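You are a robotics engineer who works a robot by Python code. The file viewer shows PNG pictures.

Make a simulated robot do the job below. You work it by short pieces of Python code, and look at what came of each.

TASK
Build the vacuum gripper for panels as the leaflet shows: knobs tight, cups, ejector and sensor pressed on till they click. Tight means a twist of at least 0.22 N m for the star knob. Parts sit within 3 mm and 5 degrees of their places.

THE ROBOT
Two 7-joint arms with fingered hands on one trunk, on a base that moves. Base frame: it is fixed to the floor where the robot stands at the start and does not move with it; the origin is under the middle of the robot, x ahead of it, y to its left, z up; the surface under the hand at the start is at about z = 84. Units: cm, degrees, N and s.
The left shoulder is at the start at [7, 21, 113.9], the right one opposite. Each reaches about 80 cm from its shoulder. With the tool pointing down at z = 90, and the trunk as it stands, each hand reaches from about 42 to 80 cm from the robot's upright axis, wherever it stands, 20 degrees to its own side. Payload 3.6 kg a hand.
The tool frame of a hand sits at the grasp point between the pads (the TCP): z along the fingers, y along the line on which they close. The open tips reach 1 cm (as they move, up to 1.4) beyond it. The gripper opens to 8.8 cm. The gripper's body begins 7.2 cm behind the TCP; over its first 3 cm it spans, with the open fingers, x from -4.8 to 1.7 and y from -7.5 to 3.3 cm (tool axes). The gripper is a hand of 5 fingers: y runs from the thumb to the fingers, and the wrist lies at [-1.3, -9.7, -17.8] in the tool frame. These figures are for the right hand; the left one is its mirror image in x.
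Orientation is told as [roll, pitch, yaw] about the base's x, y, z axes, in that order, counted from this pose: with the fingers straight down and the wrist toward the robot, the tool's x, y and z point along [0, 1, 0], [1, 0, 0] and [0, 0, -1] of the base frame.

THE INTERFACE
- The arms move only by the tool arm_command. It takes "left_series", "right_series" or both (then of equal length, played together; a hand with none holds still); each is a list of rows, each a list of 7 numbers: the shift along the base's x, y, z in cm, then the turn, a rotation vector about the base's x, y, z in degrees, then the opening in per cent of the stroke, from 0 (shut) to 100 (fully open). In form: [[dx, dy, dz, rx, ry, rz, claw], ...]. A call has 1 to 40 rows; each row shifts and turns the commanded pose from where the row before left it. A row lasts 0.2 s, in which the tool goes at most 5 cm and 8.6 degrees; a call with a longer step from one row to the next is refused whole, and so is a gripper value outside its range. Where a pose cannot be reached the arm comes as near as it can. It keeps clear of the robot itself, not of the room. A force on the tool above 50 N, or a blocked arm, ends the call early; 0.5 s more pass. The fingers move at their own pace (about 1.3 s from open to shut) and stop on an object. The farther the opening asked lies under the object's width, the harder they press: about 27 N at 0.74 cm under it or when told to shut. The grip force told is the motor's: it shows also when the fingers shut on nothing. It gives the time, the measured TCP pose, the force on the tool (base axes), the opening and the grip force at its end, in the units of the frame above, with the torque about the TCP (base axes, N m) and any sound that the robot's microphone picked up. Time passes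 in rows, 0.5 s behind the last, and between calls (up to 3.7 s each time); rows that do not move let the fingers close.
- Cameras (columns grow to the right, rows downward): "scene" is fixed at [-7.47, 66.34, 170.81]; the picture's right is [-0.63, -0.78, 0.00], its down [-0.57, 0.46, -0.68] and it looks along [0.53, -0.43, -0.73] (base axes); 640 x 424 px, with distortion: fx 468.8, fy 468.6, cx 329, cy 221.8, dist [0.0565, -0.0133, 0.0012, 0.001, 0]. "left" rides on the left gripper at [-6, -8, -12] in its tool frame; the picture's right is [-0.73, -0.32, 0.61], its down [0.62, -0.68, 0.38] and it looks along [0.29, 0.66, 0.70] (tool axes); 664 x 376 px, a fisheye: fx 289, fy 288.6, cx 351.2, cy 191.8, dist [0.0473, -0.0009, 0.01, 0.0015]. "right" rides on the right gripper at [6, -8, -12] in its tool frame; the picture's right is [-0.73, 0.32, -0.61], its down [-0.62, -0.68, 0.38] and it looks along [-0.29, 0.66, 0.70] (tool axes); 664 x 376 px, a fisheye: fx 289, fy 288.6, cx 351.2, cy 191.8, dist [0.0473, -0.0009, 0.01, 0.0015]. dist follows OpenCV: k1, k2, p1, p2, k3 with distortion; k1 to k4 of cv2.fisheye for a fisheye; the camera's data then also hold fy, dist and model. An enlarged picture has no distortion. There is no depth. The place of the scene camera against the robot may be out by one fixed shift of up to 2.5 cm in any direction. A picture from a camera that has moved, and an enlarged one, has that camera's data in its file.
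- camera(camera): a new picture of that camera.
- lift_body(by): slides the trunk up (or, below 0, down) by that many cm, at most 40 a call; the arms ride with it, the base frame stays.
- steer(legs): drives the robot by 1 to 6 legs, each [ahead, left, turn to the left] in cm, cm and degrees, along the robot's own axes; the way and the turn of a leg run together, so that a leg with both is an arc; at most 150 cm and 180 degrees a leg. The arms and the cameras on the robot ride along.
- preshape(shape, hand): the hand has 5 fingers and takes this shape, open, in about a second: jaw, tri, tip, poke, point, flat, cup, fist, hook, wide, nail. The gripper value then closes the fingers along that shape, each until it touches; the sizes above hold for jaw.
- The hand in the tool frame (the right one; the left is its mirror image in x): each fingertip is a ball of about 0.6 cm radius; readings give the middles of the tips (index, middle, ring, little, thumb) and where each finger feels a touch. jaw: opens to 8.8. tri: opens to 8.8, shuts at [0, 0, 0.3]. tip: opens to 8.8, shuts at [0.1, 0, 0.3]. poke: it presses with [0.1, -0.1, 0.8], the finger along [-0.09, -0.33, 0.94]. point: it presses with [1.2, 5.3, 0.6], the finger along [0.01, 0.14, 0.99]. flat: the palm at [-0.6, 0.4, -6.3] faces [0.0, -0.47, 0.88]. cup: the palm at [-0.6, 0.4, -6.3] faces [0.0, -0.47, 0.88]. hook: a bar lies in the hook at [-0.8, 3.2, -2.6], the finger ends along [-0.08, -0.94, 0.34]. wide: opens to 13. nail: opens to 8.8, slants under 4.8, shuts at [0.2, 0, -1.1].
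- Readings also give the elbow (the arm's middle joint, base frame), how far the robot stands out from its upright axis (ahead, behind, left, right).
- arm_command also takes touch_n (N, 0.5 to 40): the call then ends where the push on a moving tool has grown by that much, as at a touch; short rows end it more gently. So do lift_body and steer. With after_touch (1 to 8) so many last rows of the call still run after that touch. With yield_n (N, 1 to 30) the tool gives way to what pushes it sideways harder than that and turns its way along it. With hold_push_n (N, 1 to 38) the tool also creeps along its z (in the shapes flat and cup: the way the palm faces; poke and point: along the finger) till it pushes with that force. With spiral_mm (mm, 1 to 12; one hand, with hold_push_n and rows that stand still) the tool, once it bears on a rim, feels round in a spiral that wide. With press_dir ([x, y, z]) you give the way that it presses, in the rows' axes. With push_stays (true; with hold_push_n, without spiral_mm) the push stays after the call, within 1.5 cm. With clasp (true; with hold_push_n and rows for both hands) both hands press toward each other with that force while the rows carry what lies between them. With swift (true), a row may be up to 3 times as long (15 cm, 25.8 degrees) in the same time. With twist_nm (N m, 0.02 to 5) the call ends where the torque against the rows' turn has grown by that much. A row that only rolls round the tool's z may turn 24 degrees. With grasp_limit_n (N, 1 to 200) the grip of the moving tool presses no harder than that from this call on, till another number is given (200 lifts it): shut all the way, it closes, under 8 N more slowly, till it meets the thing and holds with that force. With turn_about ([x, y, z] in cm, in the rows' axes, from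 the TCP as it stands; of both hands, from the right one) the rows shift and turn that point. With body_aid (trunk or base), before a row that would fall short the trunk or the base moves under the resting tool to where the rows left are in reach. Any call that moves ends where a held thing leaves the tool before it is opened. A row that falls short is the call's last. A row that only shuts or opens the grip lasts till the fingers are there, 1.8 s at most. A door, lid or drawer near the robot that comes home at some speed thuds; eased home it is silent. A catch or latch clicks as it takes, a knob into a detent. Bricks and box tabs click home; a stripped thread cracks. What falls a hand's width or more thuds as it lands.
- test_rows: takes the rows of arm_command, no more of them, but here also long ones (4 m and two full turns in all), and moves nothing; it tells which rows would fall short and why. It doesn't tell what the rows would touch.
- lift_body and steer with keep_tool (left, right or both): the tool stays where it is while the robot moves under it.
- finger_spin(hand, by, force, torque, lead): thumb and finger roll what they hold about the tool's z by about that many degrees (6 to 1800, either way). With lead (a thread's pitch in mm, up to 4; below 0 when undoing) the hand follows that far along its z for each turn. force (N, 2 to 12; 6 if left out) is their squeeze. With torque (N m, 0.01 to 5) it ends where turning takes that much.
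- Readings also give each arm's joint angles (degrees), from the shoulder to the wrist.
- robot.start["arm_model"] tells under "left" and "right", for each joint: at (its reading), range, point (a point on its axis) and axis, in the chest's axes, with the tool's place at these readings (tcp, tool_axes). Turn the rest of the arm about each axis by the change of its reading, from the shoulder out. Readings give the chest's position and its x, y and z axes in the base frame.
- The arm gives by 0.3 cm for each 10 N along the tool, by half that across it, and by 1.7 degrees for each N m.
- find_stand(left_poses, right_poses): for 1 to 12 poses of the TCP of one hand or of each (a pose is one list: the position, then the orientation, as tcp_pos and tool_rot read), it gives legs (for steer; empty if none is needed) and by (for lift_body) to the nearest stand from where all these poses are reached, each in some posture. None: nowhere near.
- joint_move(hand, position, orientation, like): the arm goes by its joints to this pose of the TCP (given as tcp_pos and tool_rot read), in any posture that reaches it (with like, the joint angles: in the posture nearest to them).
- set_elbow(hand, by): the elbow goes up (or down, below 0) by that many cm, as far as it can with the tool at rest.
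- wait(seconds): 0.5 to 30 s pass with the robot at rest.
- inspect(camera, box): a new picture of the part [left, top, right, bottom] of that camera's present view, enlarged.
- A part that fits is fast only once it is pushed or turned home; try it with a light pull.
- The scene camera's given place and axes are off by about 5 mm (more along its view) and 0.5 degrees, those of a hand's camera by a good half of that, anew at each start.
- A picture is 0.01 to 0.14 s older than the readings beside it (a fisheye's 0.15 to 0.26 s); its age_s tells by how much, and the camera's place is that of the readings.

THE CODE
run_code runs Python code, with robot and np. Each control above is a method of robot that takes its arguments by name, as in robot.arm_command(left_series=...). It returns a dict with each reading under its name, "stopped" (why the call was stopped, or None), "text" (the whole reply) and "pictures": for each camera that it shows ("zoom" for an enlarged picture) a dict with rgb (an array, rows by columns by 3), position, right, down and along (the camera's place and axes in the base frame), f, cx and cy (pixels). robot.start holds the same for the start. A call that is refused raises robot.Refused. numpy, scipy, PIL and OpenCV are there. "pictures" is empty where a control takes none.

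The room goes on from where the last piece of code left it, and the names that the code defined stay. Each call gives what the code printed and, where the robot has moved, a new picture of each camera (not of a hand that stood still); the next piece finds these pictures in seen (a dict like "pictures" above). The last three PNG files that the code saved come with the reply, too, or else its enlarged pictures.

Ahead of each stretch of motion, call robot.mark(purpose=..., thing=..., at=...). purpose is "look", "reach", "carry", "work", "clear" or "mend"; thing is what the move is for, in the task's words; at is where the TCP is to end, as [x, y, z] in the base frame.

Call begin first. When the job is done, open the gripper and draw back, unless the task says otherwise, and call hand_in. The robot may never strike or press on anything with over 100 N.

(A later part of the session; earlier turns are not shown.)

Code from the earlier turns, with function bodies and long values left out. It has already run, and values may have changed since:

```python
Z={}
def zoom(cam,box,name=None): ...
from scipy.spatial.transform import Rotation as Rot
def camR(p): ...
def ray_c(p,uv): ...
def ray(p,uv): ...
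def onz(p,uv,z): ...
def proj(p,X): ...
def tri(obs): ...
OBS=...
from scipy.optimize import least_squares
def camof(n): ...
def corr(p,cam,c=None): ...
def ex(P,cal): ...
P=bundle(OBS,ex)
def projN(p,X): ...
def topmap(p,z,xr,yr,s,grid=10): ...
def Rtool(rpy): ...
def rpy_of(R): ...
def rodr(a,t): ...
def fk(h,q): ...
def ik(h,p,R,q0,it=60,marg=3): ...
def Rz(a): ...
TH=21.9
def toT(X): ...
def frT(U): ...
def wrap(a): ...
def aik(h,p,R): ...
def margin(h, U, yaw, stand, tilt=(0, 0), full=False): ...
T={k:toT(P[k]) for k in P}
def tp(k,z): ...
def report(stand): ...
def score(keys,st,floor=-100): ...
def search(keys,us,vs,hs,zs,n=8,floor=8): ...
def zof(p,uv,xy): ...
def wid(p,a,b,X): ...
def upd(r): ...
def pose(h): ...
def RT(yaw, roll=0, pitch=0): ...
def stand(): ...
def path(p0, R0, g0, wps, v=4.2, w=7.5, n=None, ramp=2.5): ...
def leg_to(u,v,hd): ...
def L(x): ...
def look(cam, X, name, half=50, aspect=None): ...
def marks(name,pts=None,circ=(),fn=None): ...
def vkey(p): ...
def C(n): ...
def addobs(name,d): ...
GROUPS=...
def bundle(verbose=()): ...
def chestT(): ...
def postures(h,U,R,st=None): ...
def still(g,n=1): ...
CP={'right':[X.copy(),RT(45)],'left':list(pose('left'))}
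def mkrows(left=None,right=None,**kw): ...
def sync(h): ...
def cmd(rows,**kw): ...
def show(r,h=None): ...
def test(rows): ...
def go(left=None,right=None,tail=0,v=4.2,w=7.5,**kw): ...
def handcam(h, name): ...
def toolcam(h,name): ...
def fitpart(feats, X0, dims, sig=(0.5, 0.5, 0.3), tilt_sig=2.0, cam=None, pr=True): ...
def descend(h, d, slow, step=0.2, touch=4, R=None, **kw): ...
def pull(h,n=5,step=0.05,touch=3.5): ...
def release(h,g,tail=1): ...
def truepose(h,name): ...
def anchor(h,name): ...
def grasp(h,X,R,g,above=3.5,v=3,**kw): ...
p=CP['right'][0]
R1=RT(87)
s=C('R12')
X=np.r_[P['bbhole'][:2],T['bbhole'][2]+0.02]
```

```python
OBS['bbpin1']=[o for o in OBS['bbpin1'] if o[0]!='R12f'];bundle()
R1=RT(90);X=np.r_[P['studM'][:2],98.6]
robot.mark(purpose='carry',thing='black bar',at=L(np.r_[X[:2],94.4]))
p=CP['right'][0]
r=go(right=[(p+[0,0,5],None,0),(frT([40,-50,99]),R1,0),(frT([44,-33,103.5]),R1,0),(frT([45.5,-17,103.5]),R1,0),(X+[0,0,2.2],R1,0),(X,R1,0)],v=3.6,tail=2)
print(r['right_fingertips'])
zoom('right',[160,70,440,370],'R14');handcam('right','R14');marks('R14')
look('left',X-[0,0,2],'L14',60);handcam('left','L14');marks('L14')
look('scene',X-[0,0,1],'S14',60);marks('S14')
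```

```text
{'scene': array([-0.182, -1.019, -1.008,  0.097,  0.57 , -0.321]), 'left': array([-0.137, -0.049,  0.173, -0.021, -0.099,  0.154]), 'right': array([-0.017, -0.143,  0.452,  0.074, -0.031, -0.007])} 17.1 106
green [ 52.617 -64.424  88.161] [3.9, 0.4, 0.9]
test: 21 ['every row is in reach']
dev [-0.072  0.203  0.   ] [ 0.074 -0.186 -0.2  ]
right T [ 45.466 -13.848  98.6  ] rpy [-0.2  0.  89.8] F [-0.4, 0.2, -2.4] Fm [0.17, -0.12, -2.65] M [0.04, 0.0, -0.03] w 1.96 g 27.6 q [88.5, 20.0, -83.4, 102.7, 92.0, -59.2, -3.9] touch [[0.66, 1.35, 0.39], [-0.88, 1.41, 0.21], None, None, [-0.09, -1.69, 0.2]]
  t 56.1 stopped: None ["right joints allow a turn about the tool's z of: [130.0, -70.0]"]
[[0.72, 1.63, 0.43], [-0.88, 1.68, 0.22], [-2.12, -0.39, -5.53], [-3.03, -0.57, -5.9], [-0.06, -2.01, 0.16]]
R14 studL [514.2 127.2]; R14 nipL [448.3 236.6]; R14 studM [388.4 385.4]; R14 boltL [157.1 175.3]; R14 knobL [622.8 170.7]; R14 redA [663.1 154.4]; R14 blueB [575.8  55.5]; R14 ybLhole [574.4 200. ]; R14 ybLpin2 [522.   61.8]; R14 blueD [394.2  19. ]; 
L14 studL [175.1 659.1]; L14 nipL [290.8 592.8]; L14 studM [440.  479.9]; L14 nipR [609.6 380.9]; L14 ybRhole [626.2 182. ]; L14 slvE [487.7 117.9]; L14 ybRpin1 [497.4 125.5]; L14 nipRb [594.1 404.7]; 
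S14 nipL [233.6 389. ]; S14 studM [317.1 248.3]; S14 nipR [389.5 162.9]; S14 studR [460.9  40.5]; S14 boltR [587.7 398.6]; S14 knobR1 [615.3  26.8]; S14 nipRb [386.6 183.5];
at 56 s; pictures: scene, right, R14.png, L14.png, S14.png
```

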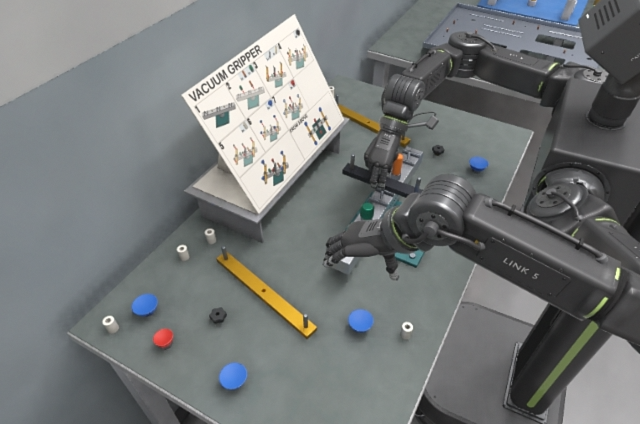

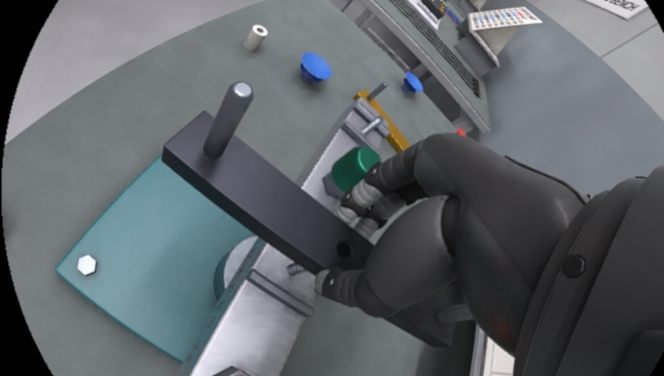

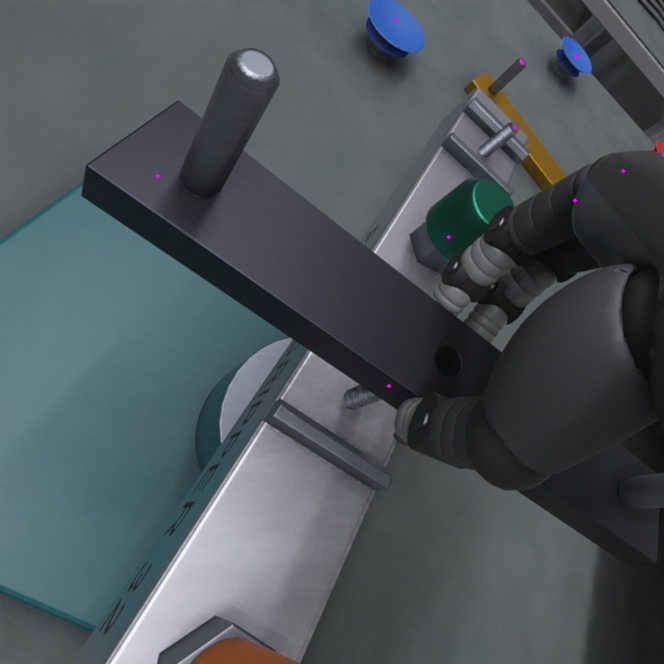

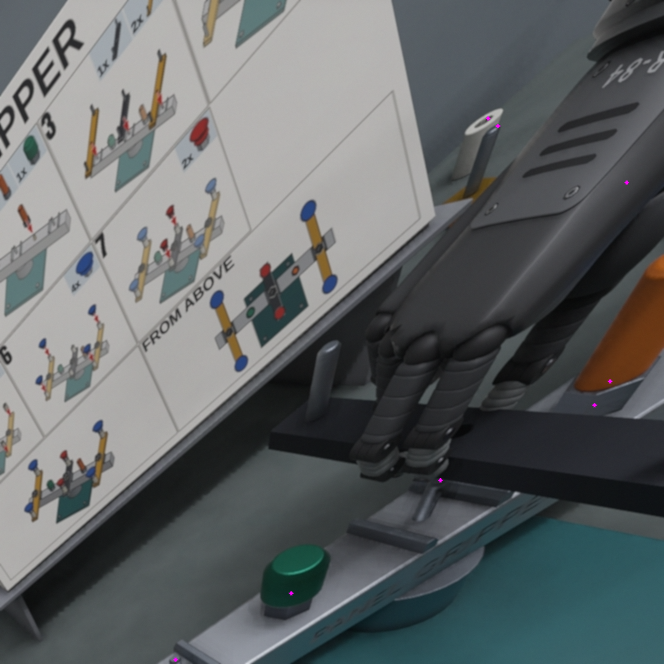

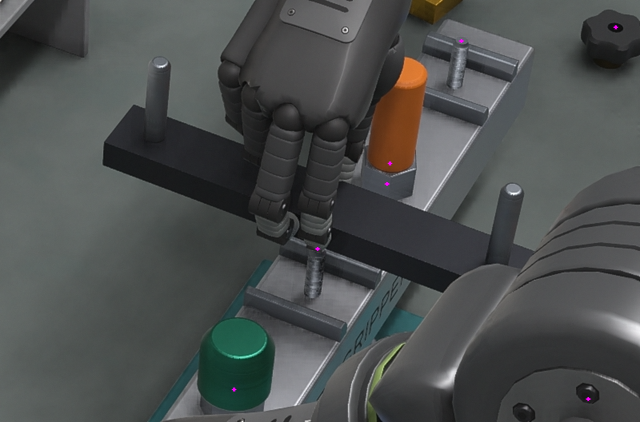

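```python
Z['R14f']=seen['right']
addobs('R14',{'studL':(513,127),'ybLpin2':(521.5,62)});addobs('R14f',{'boltR':(86.5,264.5)})
OBS['studMb']=[('R14',(351,401)),('S14',(312,292)),('S_b1',(191,346)),('L14',(422,516))]
bundle(verbose=('studM','studMb'))
def fitrigid(obs,X0,yaw0,sig=(1,1,.5),rs=(2,2,5)):
    # obs: (picture, uv, model point in bar axes [along u, along v, z]); returns centre (base) and rpy in table frame
    def f(x):
        R=Rz(TH)@Rot.from_euler('xyz',x[3:],degrees=True).as_matrix();r=[]
        for n,uv,m in obs:
            o,d=ray(C(n),uv);v=x[:3]+R@np.array(m,float)-o;r+=list(np.cross(v,d)/(0.02+0.0005*np.linalg.norm(v)))
        return np.r_[r,(x[:3]-X0)/sig,(x[3:]-[0,0,yaw0])/rs]
    s=least_squares(f,np.r_[X0,0,0,yaw0],loss='soft_l1',f_scale=2);print('centre',toT(s.x[:3]),'rpy',s.x[3:],'cost',round(s.cost,1));return s.x
ob=[('R14',(256,65),(-8.2,0,4.25)),('R14',(449,360),(0,0,0)),('R14',(178,101),(-10,1.47,0)),('R14',(87,165),(-10,-1.47,0)),('R14',(82,200),(-10,-1.47,-1.3)),
('S14',(161,62),(8.2,0,4.25)),('S14',(513,189),(-8.2,0,4.25)),('S14',(134,105),(10,-1.47,0)),('S14',(104,142),(10,1.47,0)),('S14',(103,165),(10,1.47,-1.3)),('L14',(331,345),(8.2,0,4.25)),('L14',(463,430),(0,0,0))]
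fitrigid(ob[:5],pose('right')[0],0,sig=(1,1,.1));xb=fitrigid(ob,pose('right')[0],0)
anchor('right','R14')
```

```text
{'scene': array([-0.198, -1.002, -1.02 ,  0.104,  0.578, -0.32 ]), 'left': array([-0.141, -0.038,  0.166, -0.018, -0.096,  0.157]), 'right': array([-0.022, -0.134,  0.426,  0.092, -0.01 ,  0.005])} 18.0 113
studM [ 45.533 -14.047  95.417] [0.2, 1.0, 1.0, 0.4, 1.0, 1.6, 0.8]
green [ 52.609 -64.433  88.166] [3.9, 0.4, 0.9]
studMb [ 45.544 -14.095  92.704] [0.3, 0.8, 0.5, 0.5]
centre [ 45.665 -13.895  98.644] rpy [-0.831 -1.442  0.768] cost 7.5
centre [ 45.633 -13.923  98.571] rpy [-0.546 -1.116  0.468] cost 23.9
true [ 45.613 -13.955  98.685] CP [ 45.52 -14.    98.6 ] read [ 45.466 -13.848  98.6  ] [-0.235 -0.068 89.792]
at 56 s; pictures: none, as the robot has not moved
```

```python
d=frT([-0.10,-0.16,-1.5]);Rn=Rz(TH)@Rot.from_euler('xyz',[0,0.8,-0.5],degrees=True).as_matrix()@Rz(-TH)@CP['right'][1]
z0=pose('right')[0][2]
r=descend('right',d,3.25,step=0.25,touch=4,R=Rn);print('bar top z',98.57+r['right_tcp_pos'][2]-z0)
look('right',P['studM'],'R15',80);look('scene',P['studM'],'S15',53);look('left',P['studM'],'L15',35)
```

```text
test: 17 ['every row is in reach']
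resync [-0.106  0.182  2.938] [ 0.148 -0.103 -0.05 ]
right T [ 45.384 -13.944  96.83 ] rpy [ 0.6 -0.1 89.4] F [0.3, -1.1, -1.2] Fm None M [0.02, -0.01, -0.01] w 1.96 g 27.1 q [86.5, 20.5, -84.2, 103.0, 90.6, -58.1, -3.8] touch [[0.57, 1.28, 0.32], [-0.9, 1.4, 0.28], None, None, [-0.22, -1.67, 0.21]]
  t 58.2 stopped: stopped in row 8 (right hand): the force on the tool changed by as much as was asked; the commanded pose now lies on the row's line, as far along as the tool got ["right joints allow a turn about the tool's z of: [130.0, -70.0]", "stopped in row 8 (right hand): the force on the tool changed by as much as was asked; the commanded pose now lies on the row's line, as far along as the tool got"]
bar top z 96.79999999999998
at 58 s; pictures: scene, right, 110_zoom.png, 111_zoom.png, 112_zoom.png
```

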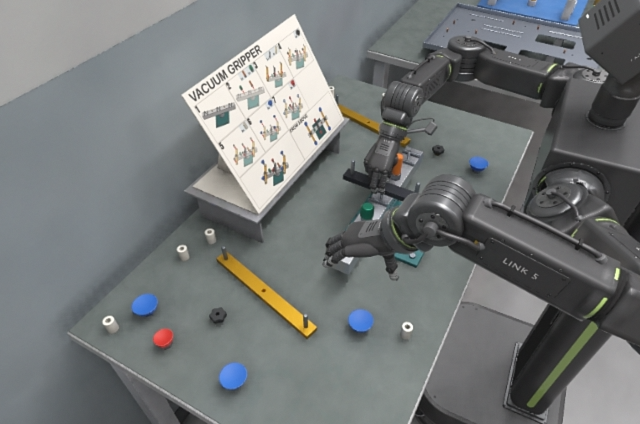

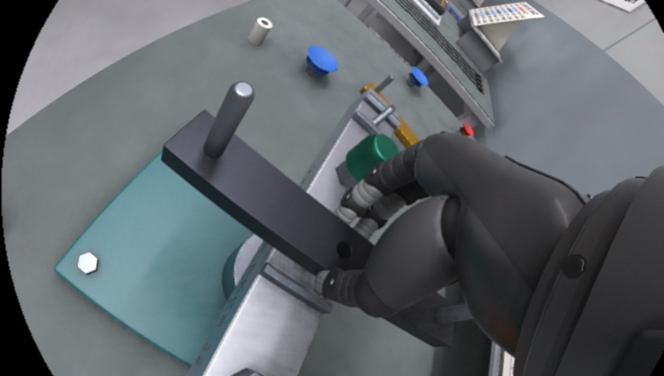

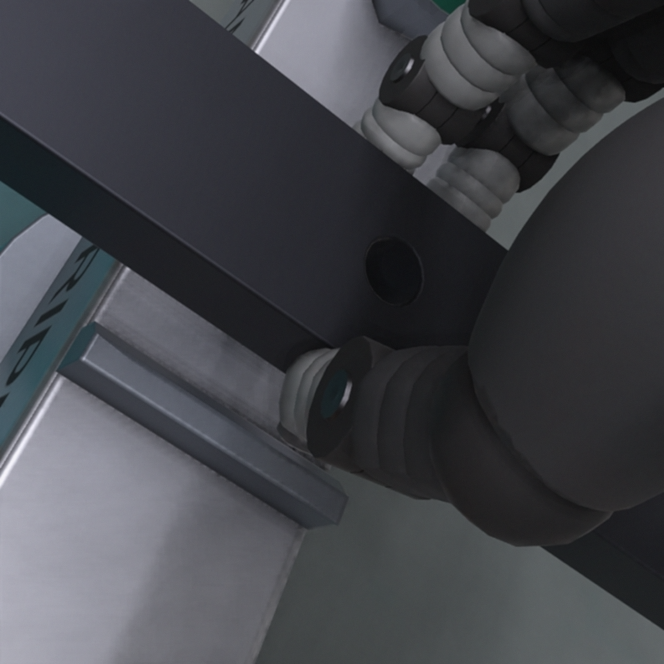

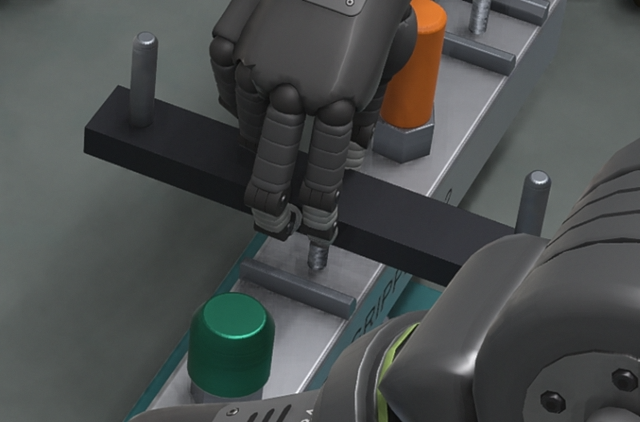

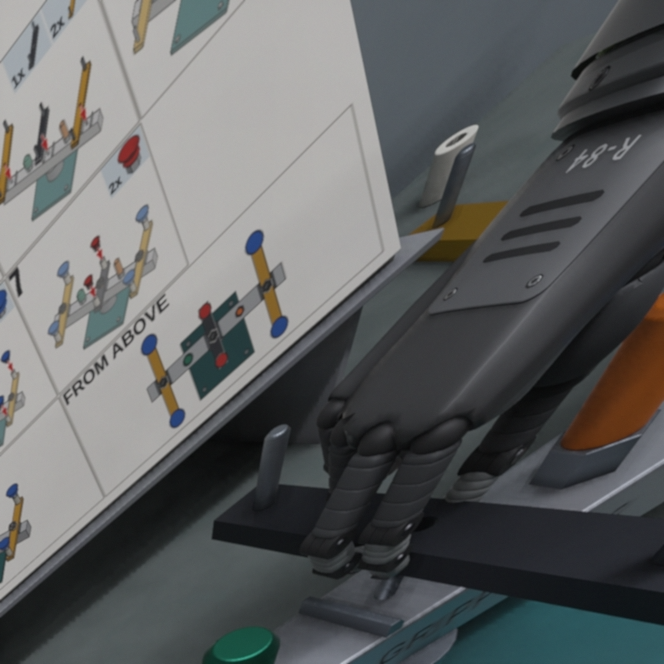

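```python
Z['R15f']=seen['right'];handcam('right','R15')
addobs('R15f',{'boltR':(87.5,263),'studL':(393,110),'ybLpin2':(393.5,77.5)})
OBS['ribM1']=[('R15',(57,371)),('R14',(265,421))]
bundle(verbose=('studM','studMb','ribM1'))
ob=[('R15',(395,271),(0,0,0)),('R15f',(243.5,90),(-8.2,0,4.25)),('R15f',(206,110.5),(-10,1.47,0)),('R15f',(165,146),(-10,-1.47,0)),
('S15',(147,37),(8.2,0,4.25)),('S15',(540,177),(-8.2,0,4.25)),('S15',(118,85),(10,-1.47,0)),('S15',(85,126),(10,1.47,0)),('S15',(84,152),(10,1.47,-1.35)),('L15',(279,430),(8.2,0,4.25)),('L15',(425,522),(0,0,0)),('L15',(217,520),(10,1.47,0))]
fitrigid(ob[:4],pose('right')[0],0,sig=(1,1,.1));fitrigid(ob[4:],pose('right')[0],0);xb=fitrigid(ob,pose('right')[0],0)
print(toT(onz(C('S15'),(317,262),92.7)),toT(onz(C('L15'),(382,594),92.7)))
print('far pin',toT(tri([(C('S15'),(147,37)),(C('L15'),(279,430))])[0]),'near pin',toT(tri([(C('S15'),(540,177)),(C('R15f'),(243.5,90))])[0]),'hole',toT(tri([(C('R15'),(395,271)),(C('L15'),(425,522))])[0]))
```

```text
{'scene': array([-0.217, -0.935, -1.054,  0.129,  0.59 , -0.328]), 'left': array([-0.154, -0.007,  0.158, -0.016, -0.088,  0.148]), 'right': array([-0.009, -0.125,  0.389,  0.106, -0.018,  0.001])} 22.5 118
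studM [ 45.526 -14.05   95.396] [0.2, 1.0, 0.9, 0.4, 0.9, 1.6, 0.6]
green [ 52.599 -64.45   88.181] [3.9, 0.4, 0.9]
studMb [ 45.517 -14.081  92.702] [0.0, 0.6, 0.6, 0.6]
ribM1 [ 43.044 -16.418  93.214] [1.3, 1.4]
centre [ 45.551 -14.09   96.899] rpy [-0.199 -0.565 -0.203] cost 1.4
centre [ 45.448 -14.158  96.916] rpy [-1.149  0.575 -0.046] cost 7.5
centre [ 45.529 -14.125  96.848] rpy [-0.265  0.118 -0.186] cost 19.6
[ 45.516 -14.113  92.7  ] [ 45.707 -13.986  92.7  ]
far pin [ 53.546 -13.875 101.303] near pin [ 37.273 -14.055 101.09 ] hole [ 45.476 -14.165  96.998]
at 58 s; pictures: none, as the robot has not moved
```

```python
robot.mark(purpose='work',thing='black bar',at=L(np.r_[P['studM'][:2],94.4]))
r=cmd({'right_series':still(0,3)},hold_push_n=6,spiral_mm=3)
look('right',P['studM'],'R16',80);look('scene',P['studM'],'S16',53);look('left',P['studM'],'L16',35)
```

```text
resync [ 0.067 -0.048 -2.01 ] [-0.129  0.057  0.   ]
right T [ 45.451 -13.992  94.82 ] rpy [ 0.7  0.  89.4] F [-0.1, 2.1, 2.9] Fm [-0.02, 1.96, 1.38] M [-0.03, -0.03, 0.0] w 1.91 g 27.2 q [83.0, 20.4, -83.9, 102.8, 87.7, -57.9, -4.4] touch [[0.71, 1.35, 0.36], [-0.96, 1.39, 0.28], None, None, [-0.06, -1.67, 0.29]]
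  t 77.4 stopped: None ["right joints allow a turn about the tool's z of: [130.0, -70.0]", 'the right tool went since the first touch: [0.14, 0.05, -0.01]']
at 77 s; pictures: scene, right, 115_zoom.png, 116_zoom.png, 117_zoom.png
```

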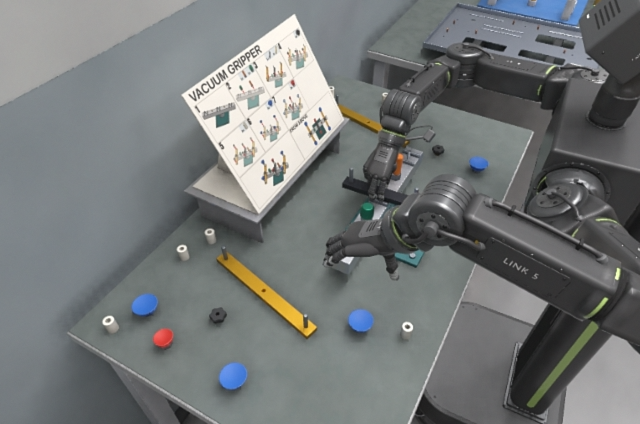

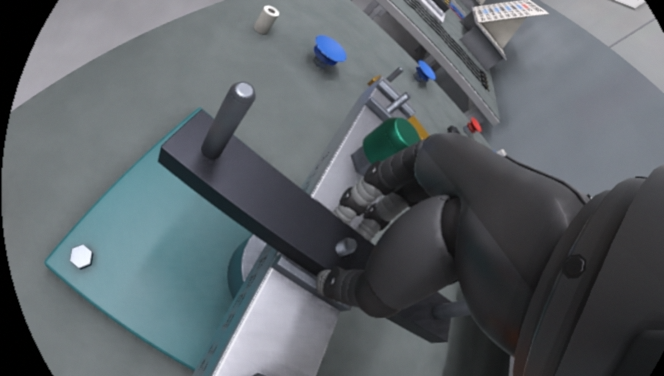

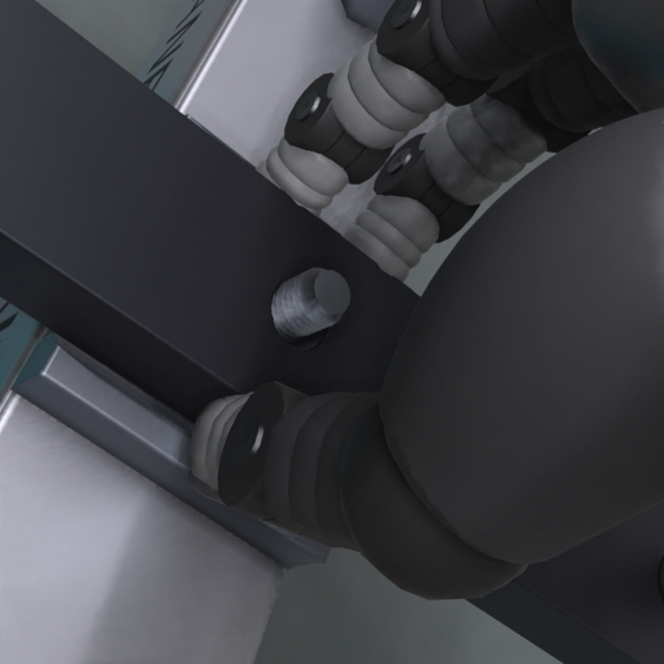

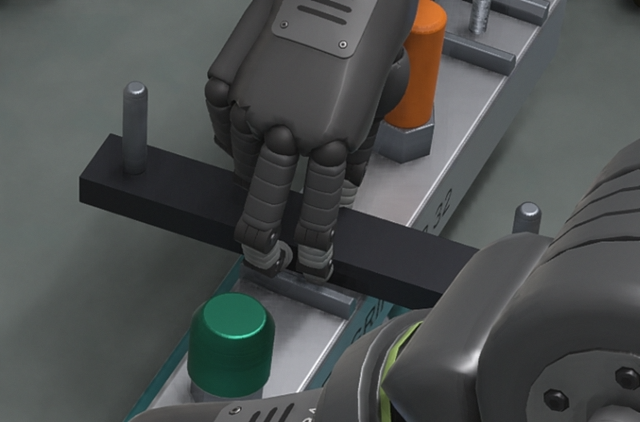

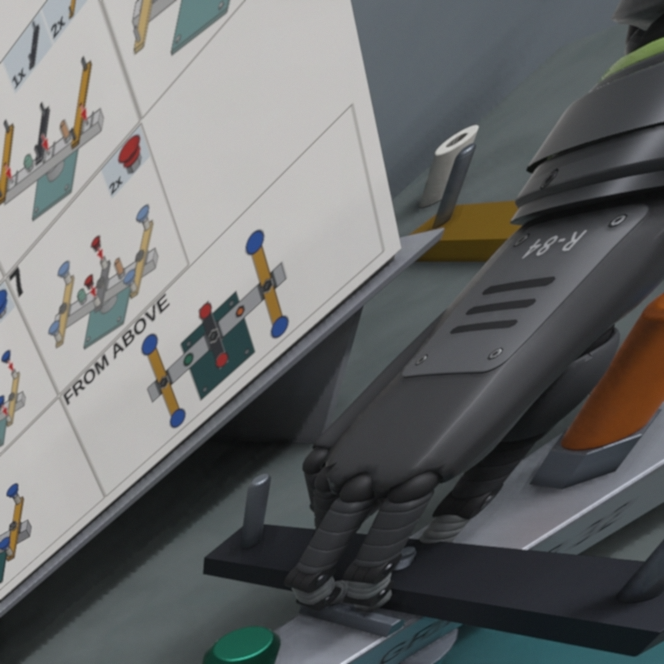

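```python
robot.mark(purpose='clear',thing='black bar',at=L(CP['right'][0]+[0,0,0.2]))
r=cmd({'right_series':[[0,0,0.05,0,0,0,24],[0,0,0.05,0,0,0,30],[0,0,0.05,0,0,0,36],[0,0,0.05,0,0,0,46]]})
look('right',P['studM'],'R17',80);look('scene',P['studM'],'S17',53);look('left',P['studM'],'L17',35)
```

```text
dev [ 0.022  0.002 -0.25 ] [-0.  -0.   0.1]
right T [ 45.473 -13.991  94.77 ] rpy [ 0.7  0.  89.5] F [0.7, 0.5, 0.0] Fm None M [0.0, 0.01, -0.01] w 4.1 g 0.0 q [82.9, 20.3, -83.9, 102.7, 87.6, -58.0, -4.4] touch None
  t 79.3 stopped: None ["right joints allow a turn about the tool's z of: [130.0, -70.0]"]
at 79 s; pictures: scene, right, 120_zoom.png, 121_zoom.png, 122_zoom.png
```

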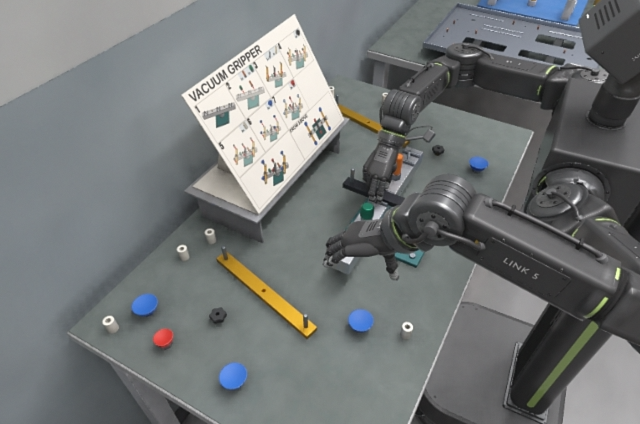

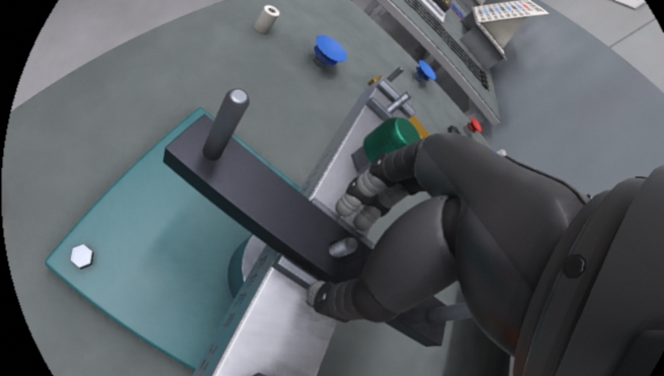

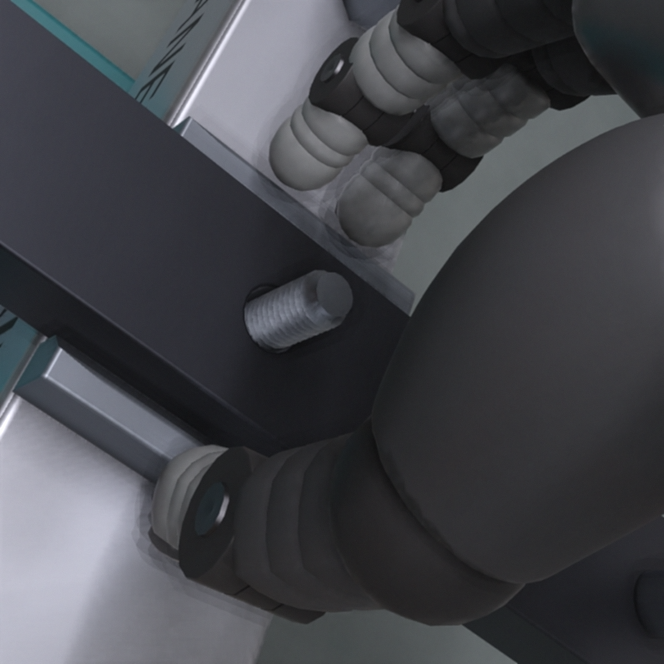

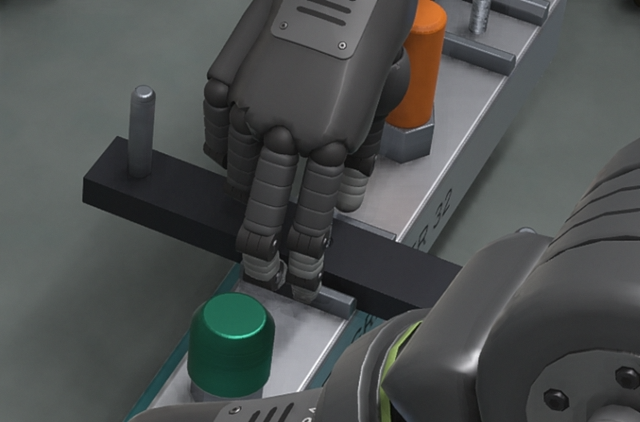

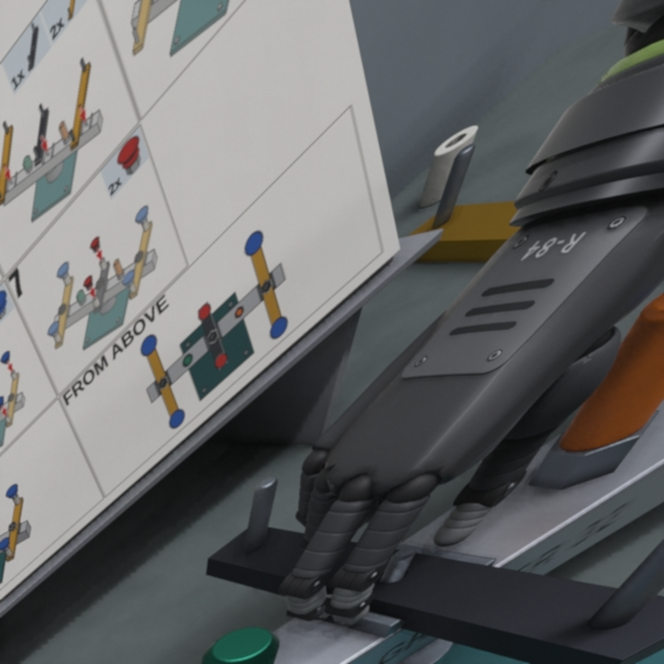

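```python
Z['R17f']=seen['right'];handcam('right','R17')
addobs('R17f',{'boltR':(81,256)});addobs('R17',{'studM':(334,293),'ribM1':(18,390)})
bundle(verbose=('studM','studMb','ribM1'))
ob=[('R17',(271,318),(0,0,0)),('R17f',(238.5,96),(-8.2,0,4.25)),('R17f',(206,114.5),(-10,1.47,0)),('R17f',(166.5,148),(-10,-1.47,0)),
('S17',(145,90),(8.2,0,4.25)),('S17',(117,136),(10,-1.47,0)),('S17',(83,177),(10,1.47,0)),('S17',(82,203),(10,1.47,-1.35)),('L17',(268,483),(8.2,0,4.25)),('L17',(210,557),(10,1.47,0))]
xb=fitrigid(ob,np.r_[P['studM'][:2],94.1],0)
print('far pin',toT(tri([(C('S17'),(145,90)),(C('L17'),(268,483))])[0]))
print(margin('right',np.r_[T['ybRhole'][:2],85],77.5,stand(),full=True),margin('right',np.r_[T['studR'][:2],95],90,stand(),full=True))
```

```text
{'scene': array([-0.166, -0.928, -1.09 ,  0.137,  0.587, -0.34 ]), 'left': array([-0.146,  0.005,  0.109, -0.017, -0.087,  0.145]), 'right': array([-0.011, -0.097,  0.326,  0.135, -0.004, -0.001])} 25.8 121
studM [ 45.461 -14.036  95.445] [0.7, 0.9, 0.7, 0.2, 0.9, 1.8, 1.1, 1.0]
green [ 52.569 -64.48   88.207] [3.9, 0.4, 0.9]
studMb [ 45.482 -14.103  92.723] [0.2, 0.7, 0.5, 0.5]
ribM1 [ 43.197 -16.173  92.345] [1.2, 1.5, 0.2]
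centre [ 45.431 -13.976  93.97 ] rpy [-0.108 -0.491 -1.123] cost 6.8
far pin [ 53.517 -14.     98.452]
(np.float64(21.366876674832326), array([  92.392,   37.208, -125.633,   47.916,  -23.284,   59.248,   91.568]), array([ 32.801, -37.833,  -0.631])) (np.float64(27.62411889182468), array([ 110.518,   46.33 , -116.677,  116.376,  117.125,  -40.17 ,  -31.843]), array([ 28.957, -41.56 ,   6.853]))
at 79 s; pictures: none, as the robot has not moved
```

```python
OBS.pop('ribM1');bundle()
p=CP['right'][0];X=np.r_[P['ybRhole'][:2],89.5];R1=RT(77.5)
robot.mark(purpose='reach',thing='yellow bar',at=L(X-[0,0,4.45]))
r=go(right=[(p+[0,0,6.5],None,46),(frT([47,-24,103.5]),RT(88),52),(frT([57,-44,100]),RT(80),58),(X+[0,0,3],R1,58),(X,R1,58)])
zoom('right',[160,130,420,376],'R18');handcam('right','R18');marks('R18')
```

```text
{'scene': array([-0.188, -0.929, -1.085,  0.136,  0.594, -0.338]), 'left': array([-0.149,  0.004,  0.117, -0.014, -0.089,  0.148]), 'right': array([-0.015, -0.099,  0.331,  0.137,  0.001,  0.   ])} 23.7 118
green [ 52.57  -64.476  88.203] [3.9, 0.4, 0.9]
test: 17 ['every row is in reach']
dev [ 0.033 -0.033 -0.35 ] [ 0.132 -0.181  0.2  ]
right T [ 65.961 -50.938  89.15 ] rpy [-0.2 -0.1 77.7] F [-0.1, 0.3, 0.5] Fm None M [0.01, 0.0, 0.02] w 5.04 g 0.1 q [77.9, 45.1, -79.3, 55.7, 116.5, -71.8, -70.6] touch None
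  t 84.0 stopped: None ["right joints allow a turn about the tool's z of: [170.0, -10.0]"]
R18 ybRhole [412.6 311.6];
at 84 s; pictures: scene, right, R18.png
```

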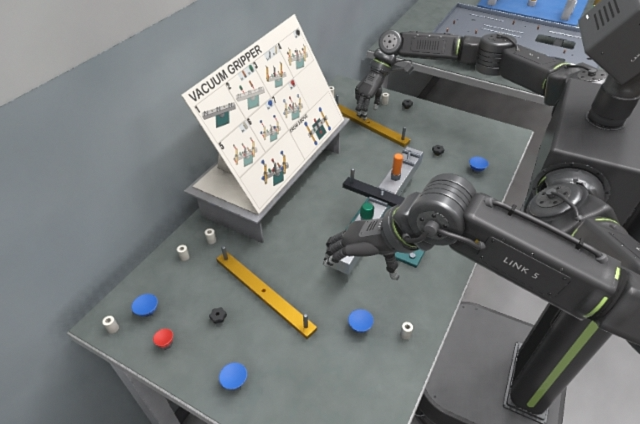

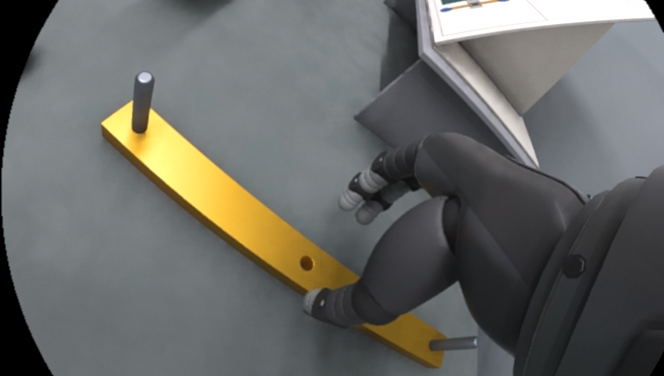

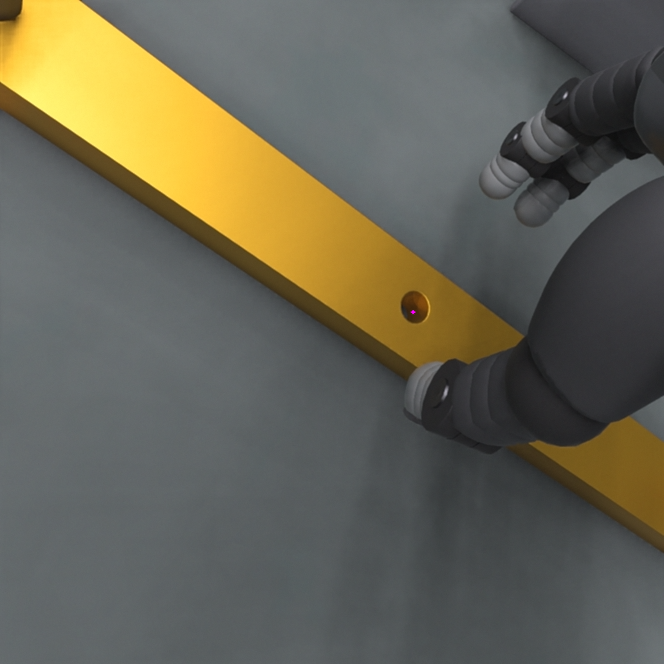

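```python
Z['R18f']=seen['right']
addobs('R18',{'ybRhole':(415,307)});addobs('R18f',{'ybRpin2':(145,77)})
bundle(verbose=('ybRhole','ybRpin2'));anchor('right','R18');CP['right'][0][2]=(truepose('right','R18')[0][2]+pose('right')[0][2]+CP['right'][0][2])/3
X=np.r_[P['ybRhole'][:2],T['ybRhole'][2]+0.02]
robot.mark(purpose='reach',thing='yellow bar',at=L(X))
r=grasp('right',X,RT(77.5),52,v=2)
zoom('right',[160,100,420,360],'R19');handcam('right','R19');marks('R19')
```

```text
{'scene': array([-0.187, -0.93 , -1.059,  0.142,  0.602, -0.35 ]), 'left': array([-0.143,  0.001,  0.104, -0.014, -0.085,  0.14 ]), 'right': array([-0.021, -0.088,  0.313,  0.165,  0.012, -0.   ])} 24.8 120
ybRpin2 [ 53.024 -47.977  89.412] [0.6, 2.0, 0.3, 0.5]
ybRhole [ 65.919 -50.861  85.175] [0.8, 0.7, 0.5, 0.8, 0.4]
green [ 52.553 -64.454  88.244] [4.0, 0.3, 1.0]
true [ 65.885 -50.911  89.226] CP [ 65.936 -50.914  89.412] read [ 65.961 -50.938  89.15 ] [-0.15  -0.014 77.742]
test: 7 ['every row is in reach']
dev [-0.094 -0.173 -0.005] [ 0.132 -0.181  0.2  ]
right T [ 65.825 -51.035  85.19 ] rpy [-0.2 -0.1 77.7] F [0.6, 0.6, 0.2] Fm [-0.04, 0.47, 0.21] M [0.0, 0.05, -0.03] w 1.97 g 27.9 q [73.4, 43.4, -78.4, 52.6, 116.2, -69.3, -74.4] touch [[0.64, 1.35, 0.37], [-0.52, 1.37, 0.36], None, None, [-0.02, -1.63, 0.14]]
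  t 87.2 stopped: None ["right joints allow a turn about the tool's z of: [170.0, -10.0]"]
[[0.58, 1.73, 0.46], [-0.5, 1.72, 0.3], [-2.12, -0.56, -5.18], [-2.97, -0.77, -5.58], [-0.11, -1.89, 0.2]]
R19 ybRhole [488.  336.9];
at 87 s; pictures: scene, right, R19.png
```

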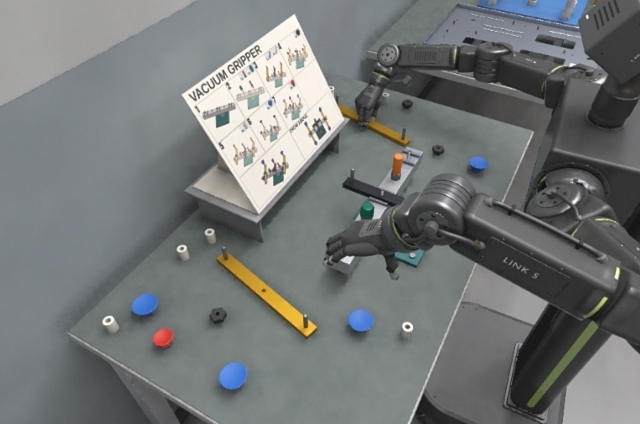

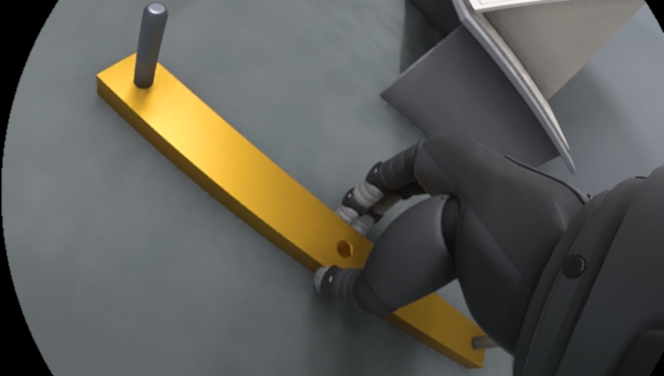

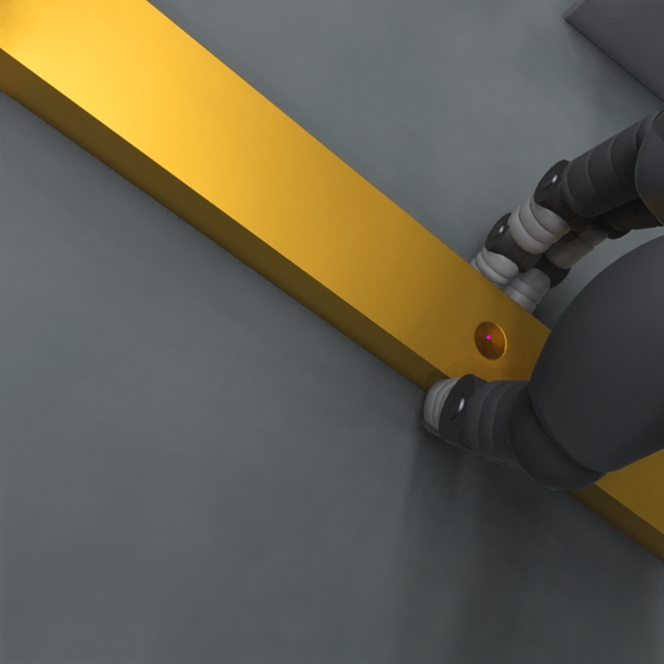

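```python
R1=RT(90);X=np.r_[P['studR'][:2],98.4]
robot.mark(purpose='carry',thing='yellow bar',at=L(np.r_[X[:2],94.7]))
p=CP['right'][0]
r=go(right=[(p+[0,0,4],None,0),(frT([55,-49,96.5]),RT(83),0),(frT([46.5,-42,100]),R1,0),(X+[0,0,1.2]+frT([0,-1,0]),R1,0),(X,R1,0)],v=3.2,tail=2)
print(r['right_fingertips'])
look('right',P['studR'],'R20',80);handcam('right','R20');marks('R20')
look('scene',X-[0,0,1],'S20',70);marks('S20')
```

```text
test: 18 ['every row is in reach']
dev [-0.074  0.081 -0.13 ] [-0.223  0.018 -0.   ]
right T [ 45.401 -30.98   98.27 ] rpy [ 0.1  0.2 90. ] F [-0.3, -0.3, -3.7] Fm [-0.18, 0.31, -3.87] M [0.02, 0.01, 0.02] w 1.81 g 26.9 q [86.5, 50.6, -81.0, 118.1, 103.7, -61.9, -21.3] touch [[0.82, 1.45, 0.43], [-0.89, 1.42, 0.35], None, None, [0.15, -1.56, 0.17]]
  t 91.1 stopped: None ["right joints allow a turn about the tool's z of: [200.0, -80.0]"]
[[0.83, 1.67, 0.44], [-0.89, 1.68, 0.47], [-2.07, -0.31, -5.51], [-3.07, -0.53, -5.98], [0.12, -1.98, 0.24]]
R20 studR [341.9 291.4]; R20 nipRb [429.6   9.8]; 
S20 studM [196.3 415.1]; S20 nipR [257.7 342.2]; S20 studR [318.5 238. ]; S20 blueC [631.1 294.1]; S20 ybRpin2 [296.2 133.7]; S20 ybRhole [132.3 107.9]; S20 knobR2 [309.1  17.1]; S20 green [390.4  28.1]; S20 knobR1 [450.  226.2]; S20 bbhole [550.5 182. ]; S20 bbpin1 [448.2  90.7]; S20 nipRb [255.2 359.5];
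at 91 s; pictures: scene, right, R20.png, S20.png
```

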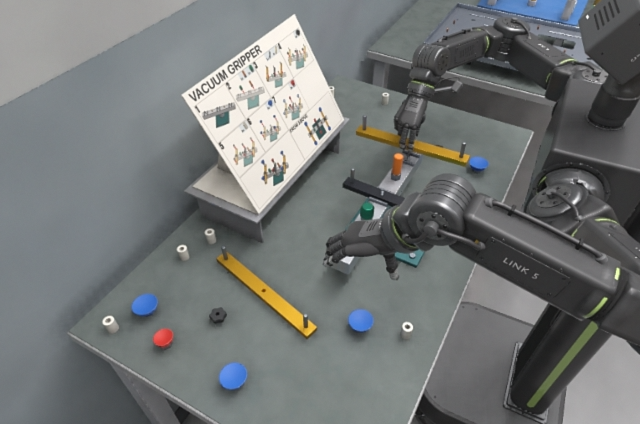

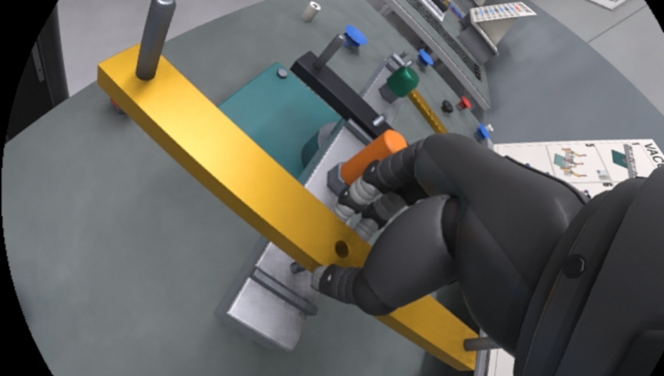

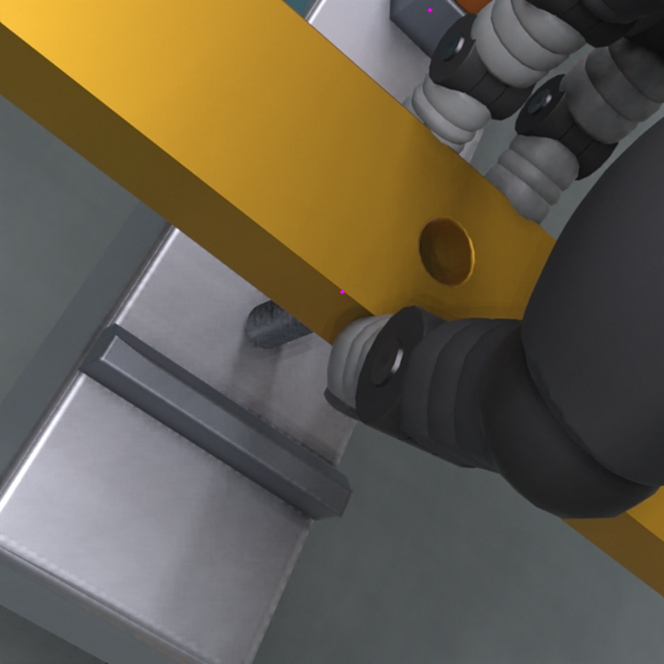

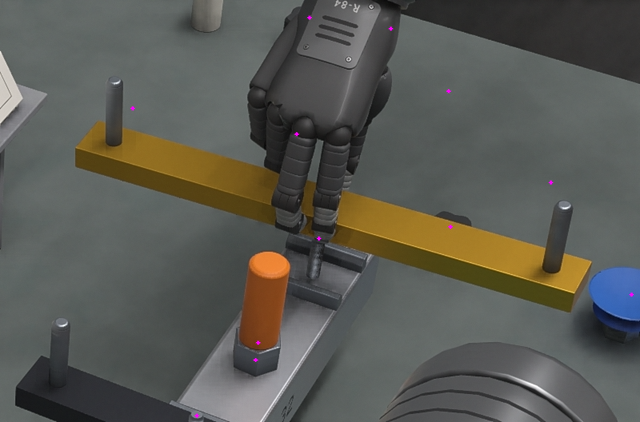

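```python
Z['R20f']=seen['right']
addobs('R20f',{'boltL':(282.5,73),'studM':(382.5,118.5)})
OBS['studRb']=[('R20',(265,326)),('S20',(313.5,275)),('S_b1',(352,113))];GROUPS.append(['studRb','studMb','nipRb'])
OBS['MN']=[('R20f',(340.5,37.5))];OBS['MF']=[('S17',(145,90)),('L17',(268,483)),('S20',(62,322))];OBS['MN'].append(('R17f',(238.5,96)));P['MN']=frT([37.25,-13.9,98.25]);GROUPS.append(['MN','MF'])
bundle(verbose=('studR','studRb','MN','MF'))
ob=[('R20',(446,251),(0,0,0)),('R20f',(99,67),(-15,-1.47,0)),('R20f',(97.5,82),(-15,-1.47,-1.25)),('R20f',(147,70),(-13.15,0,0)),
('S20',(115,79),(13.15,0,4.25)),('S20',(565,204),(-13.15,0,4.25)),('S20',(98,121),(15,-1.47,0)),('S20',(76,148),(15,1.47,0)),('S20',(591,260),(-15,-1.47,0)),('S20',(574,291),(-15,1.47,0)),('S20',(571,311),(-15,1.47,-1.25))]
fitrigid(ob[:4],pose('right')[0],0,sig=(1,1,.1));xb=fitrigid(ob,pose('right')[0],0,rs=(3,5,5));anchor('right','R20')
print(toT(onz(C('R20'),(446,251),xb[2])),toT(onz(C('R20'),(265,326),92.72)))
```

```text
{'scene': array([-0.24 , -0.909, -1.042,  0.153,  0.619, -0.354]), 'left': array([-0.153,  0.006,  0.112,  0.005, -0.082,  0.141]), 'right': array([-0.023, -0.086,  0.305,  0.19 ,  0.049,  0.028])} 30.0 130
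studR [ 45.499 -31.077  95.432] [0.6, 2.0, 0.5, 0.4]
green [ 52.561 -64.451  88.255] [4.2, 0.3, 1.0]
studRb [ 45.469 -31.028  92.734] [1.0, 1.2, 1.1]
MN [ 37.172 -13.937  98.298] [0.4, 0.2]
MF [ 53.63  -14.207  98.299] [0.6, 1.1, 0.3]
centre [ 45.492 -31.021  98.252] rpy [ 1.02   2.322 -0.96 ] cost 20.2
centre [ 45.536 -30.938  98.108] rpy [-0.201  3.023 -0.535] cost 23.6
true [ 45.528 -31.001  98.317] CP [ 45.457 -31.041  98.368] read [ 45.401 -30.98   98.27 ] [ 0.081  0.144 90.025]
[ 45.556 -30.941  98.108] [ 45.49  -31.011  92.72 ]
at 91 s; pictures: none, as the robot has not moved
```

```python
def turnT(h,rpy): return Rz(TH)@Rot.from_euler('xyz',rpy,degrees=True).as_matrix()@Rz(-TH)@CP[h][1]
d=frT([-0.05,-0.07,-1.0])
z0=pose('right')[0][2]
r=descend('right',d,2.8,step=0.2,touch=6,R=turnT('right',[0,-2.9,0.6]));print('bar top z',98.15+r['right_tcp_pos'][2]-z0)
look('right',P['studR'],'R21',80);look('scene',P['studR'],'S21',70)
```

```text
test: 18 ['every row is in reach']
resync [0.246 0.001 2.528] [-0.266  0.512  0.002]
right T [ 45.706 -31.081  97.07 ] rpy [-2.3  0.1 90.6] F [0.1, -0.8, -0.6] Fm None M [-0.04, -0.01, -0.01] w 1.88 g 27.0 q [85.6, 51.6, -82.6, 119.8, 100.4, -59.2, -22.2] touch [[0.6, 1.37, 0.36], [-1.01, 1.39, 0.31], None, None, [0.04, -1.58, 0.17]]
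  t 93.4 stopped: stopped in row 9 (right hand): the force on the tool changed by as much as was asked; the commanded pose now lies on the row's line, as far along as the tool got ["right joints allow a turn about the tool's z of: [200.0, -100.0]", "stopped in row 9 (right hand): the force on the tool changed by as much as was asked; the commanded pose now lies on the row's line, as far along as the tool got"]
bar top z 96.95
at 93 s; pictures: scene, right, 139_zoom.png, 140_zoom.png
```

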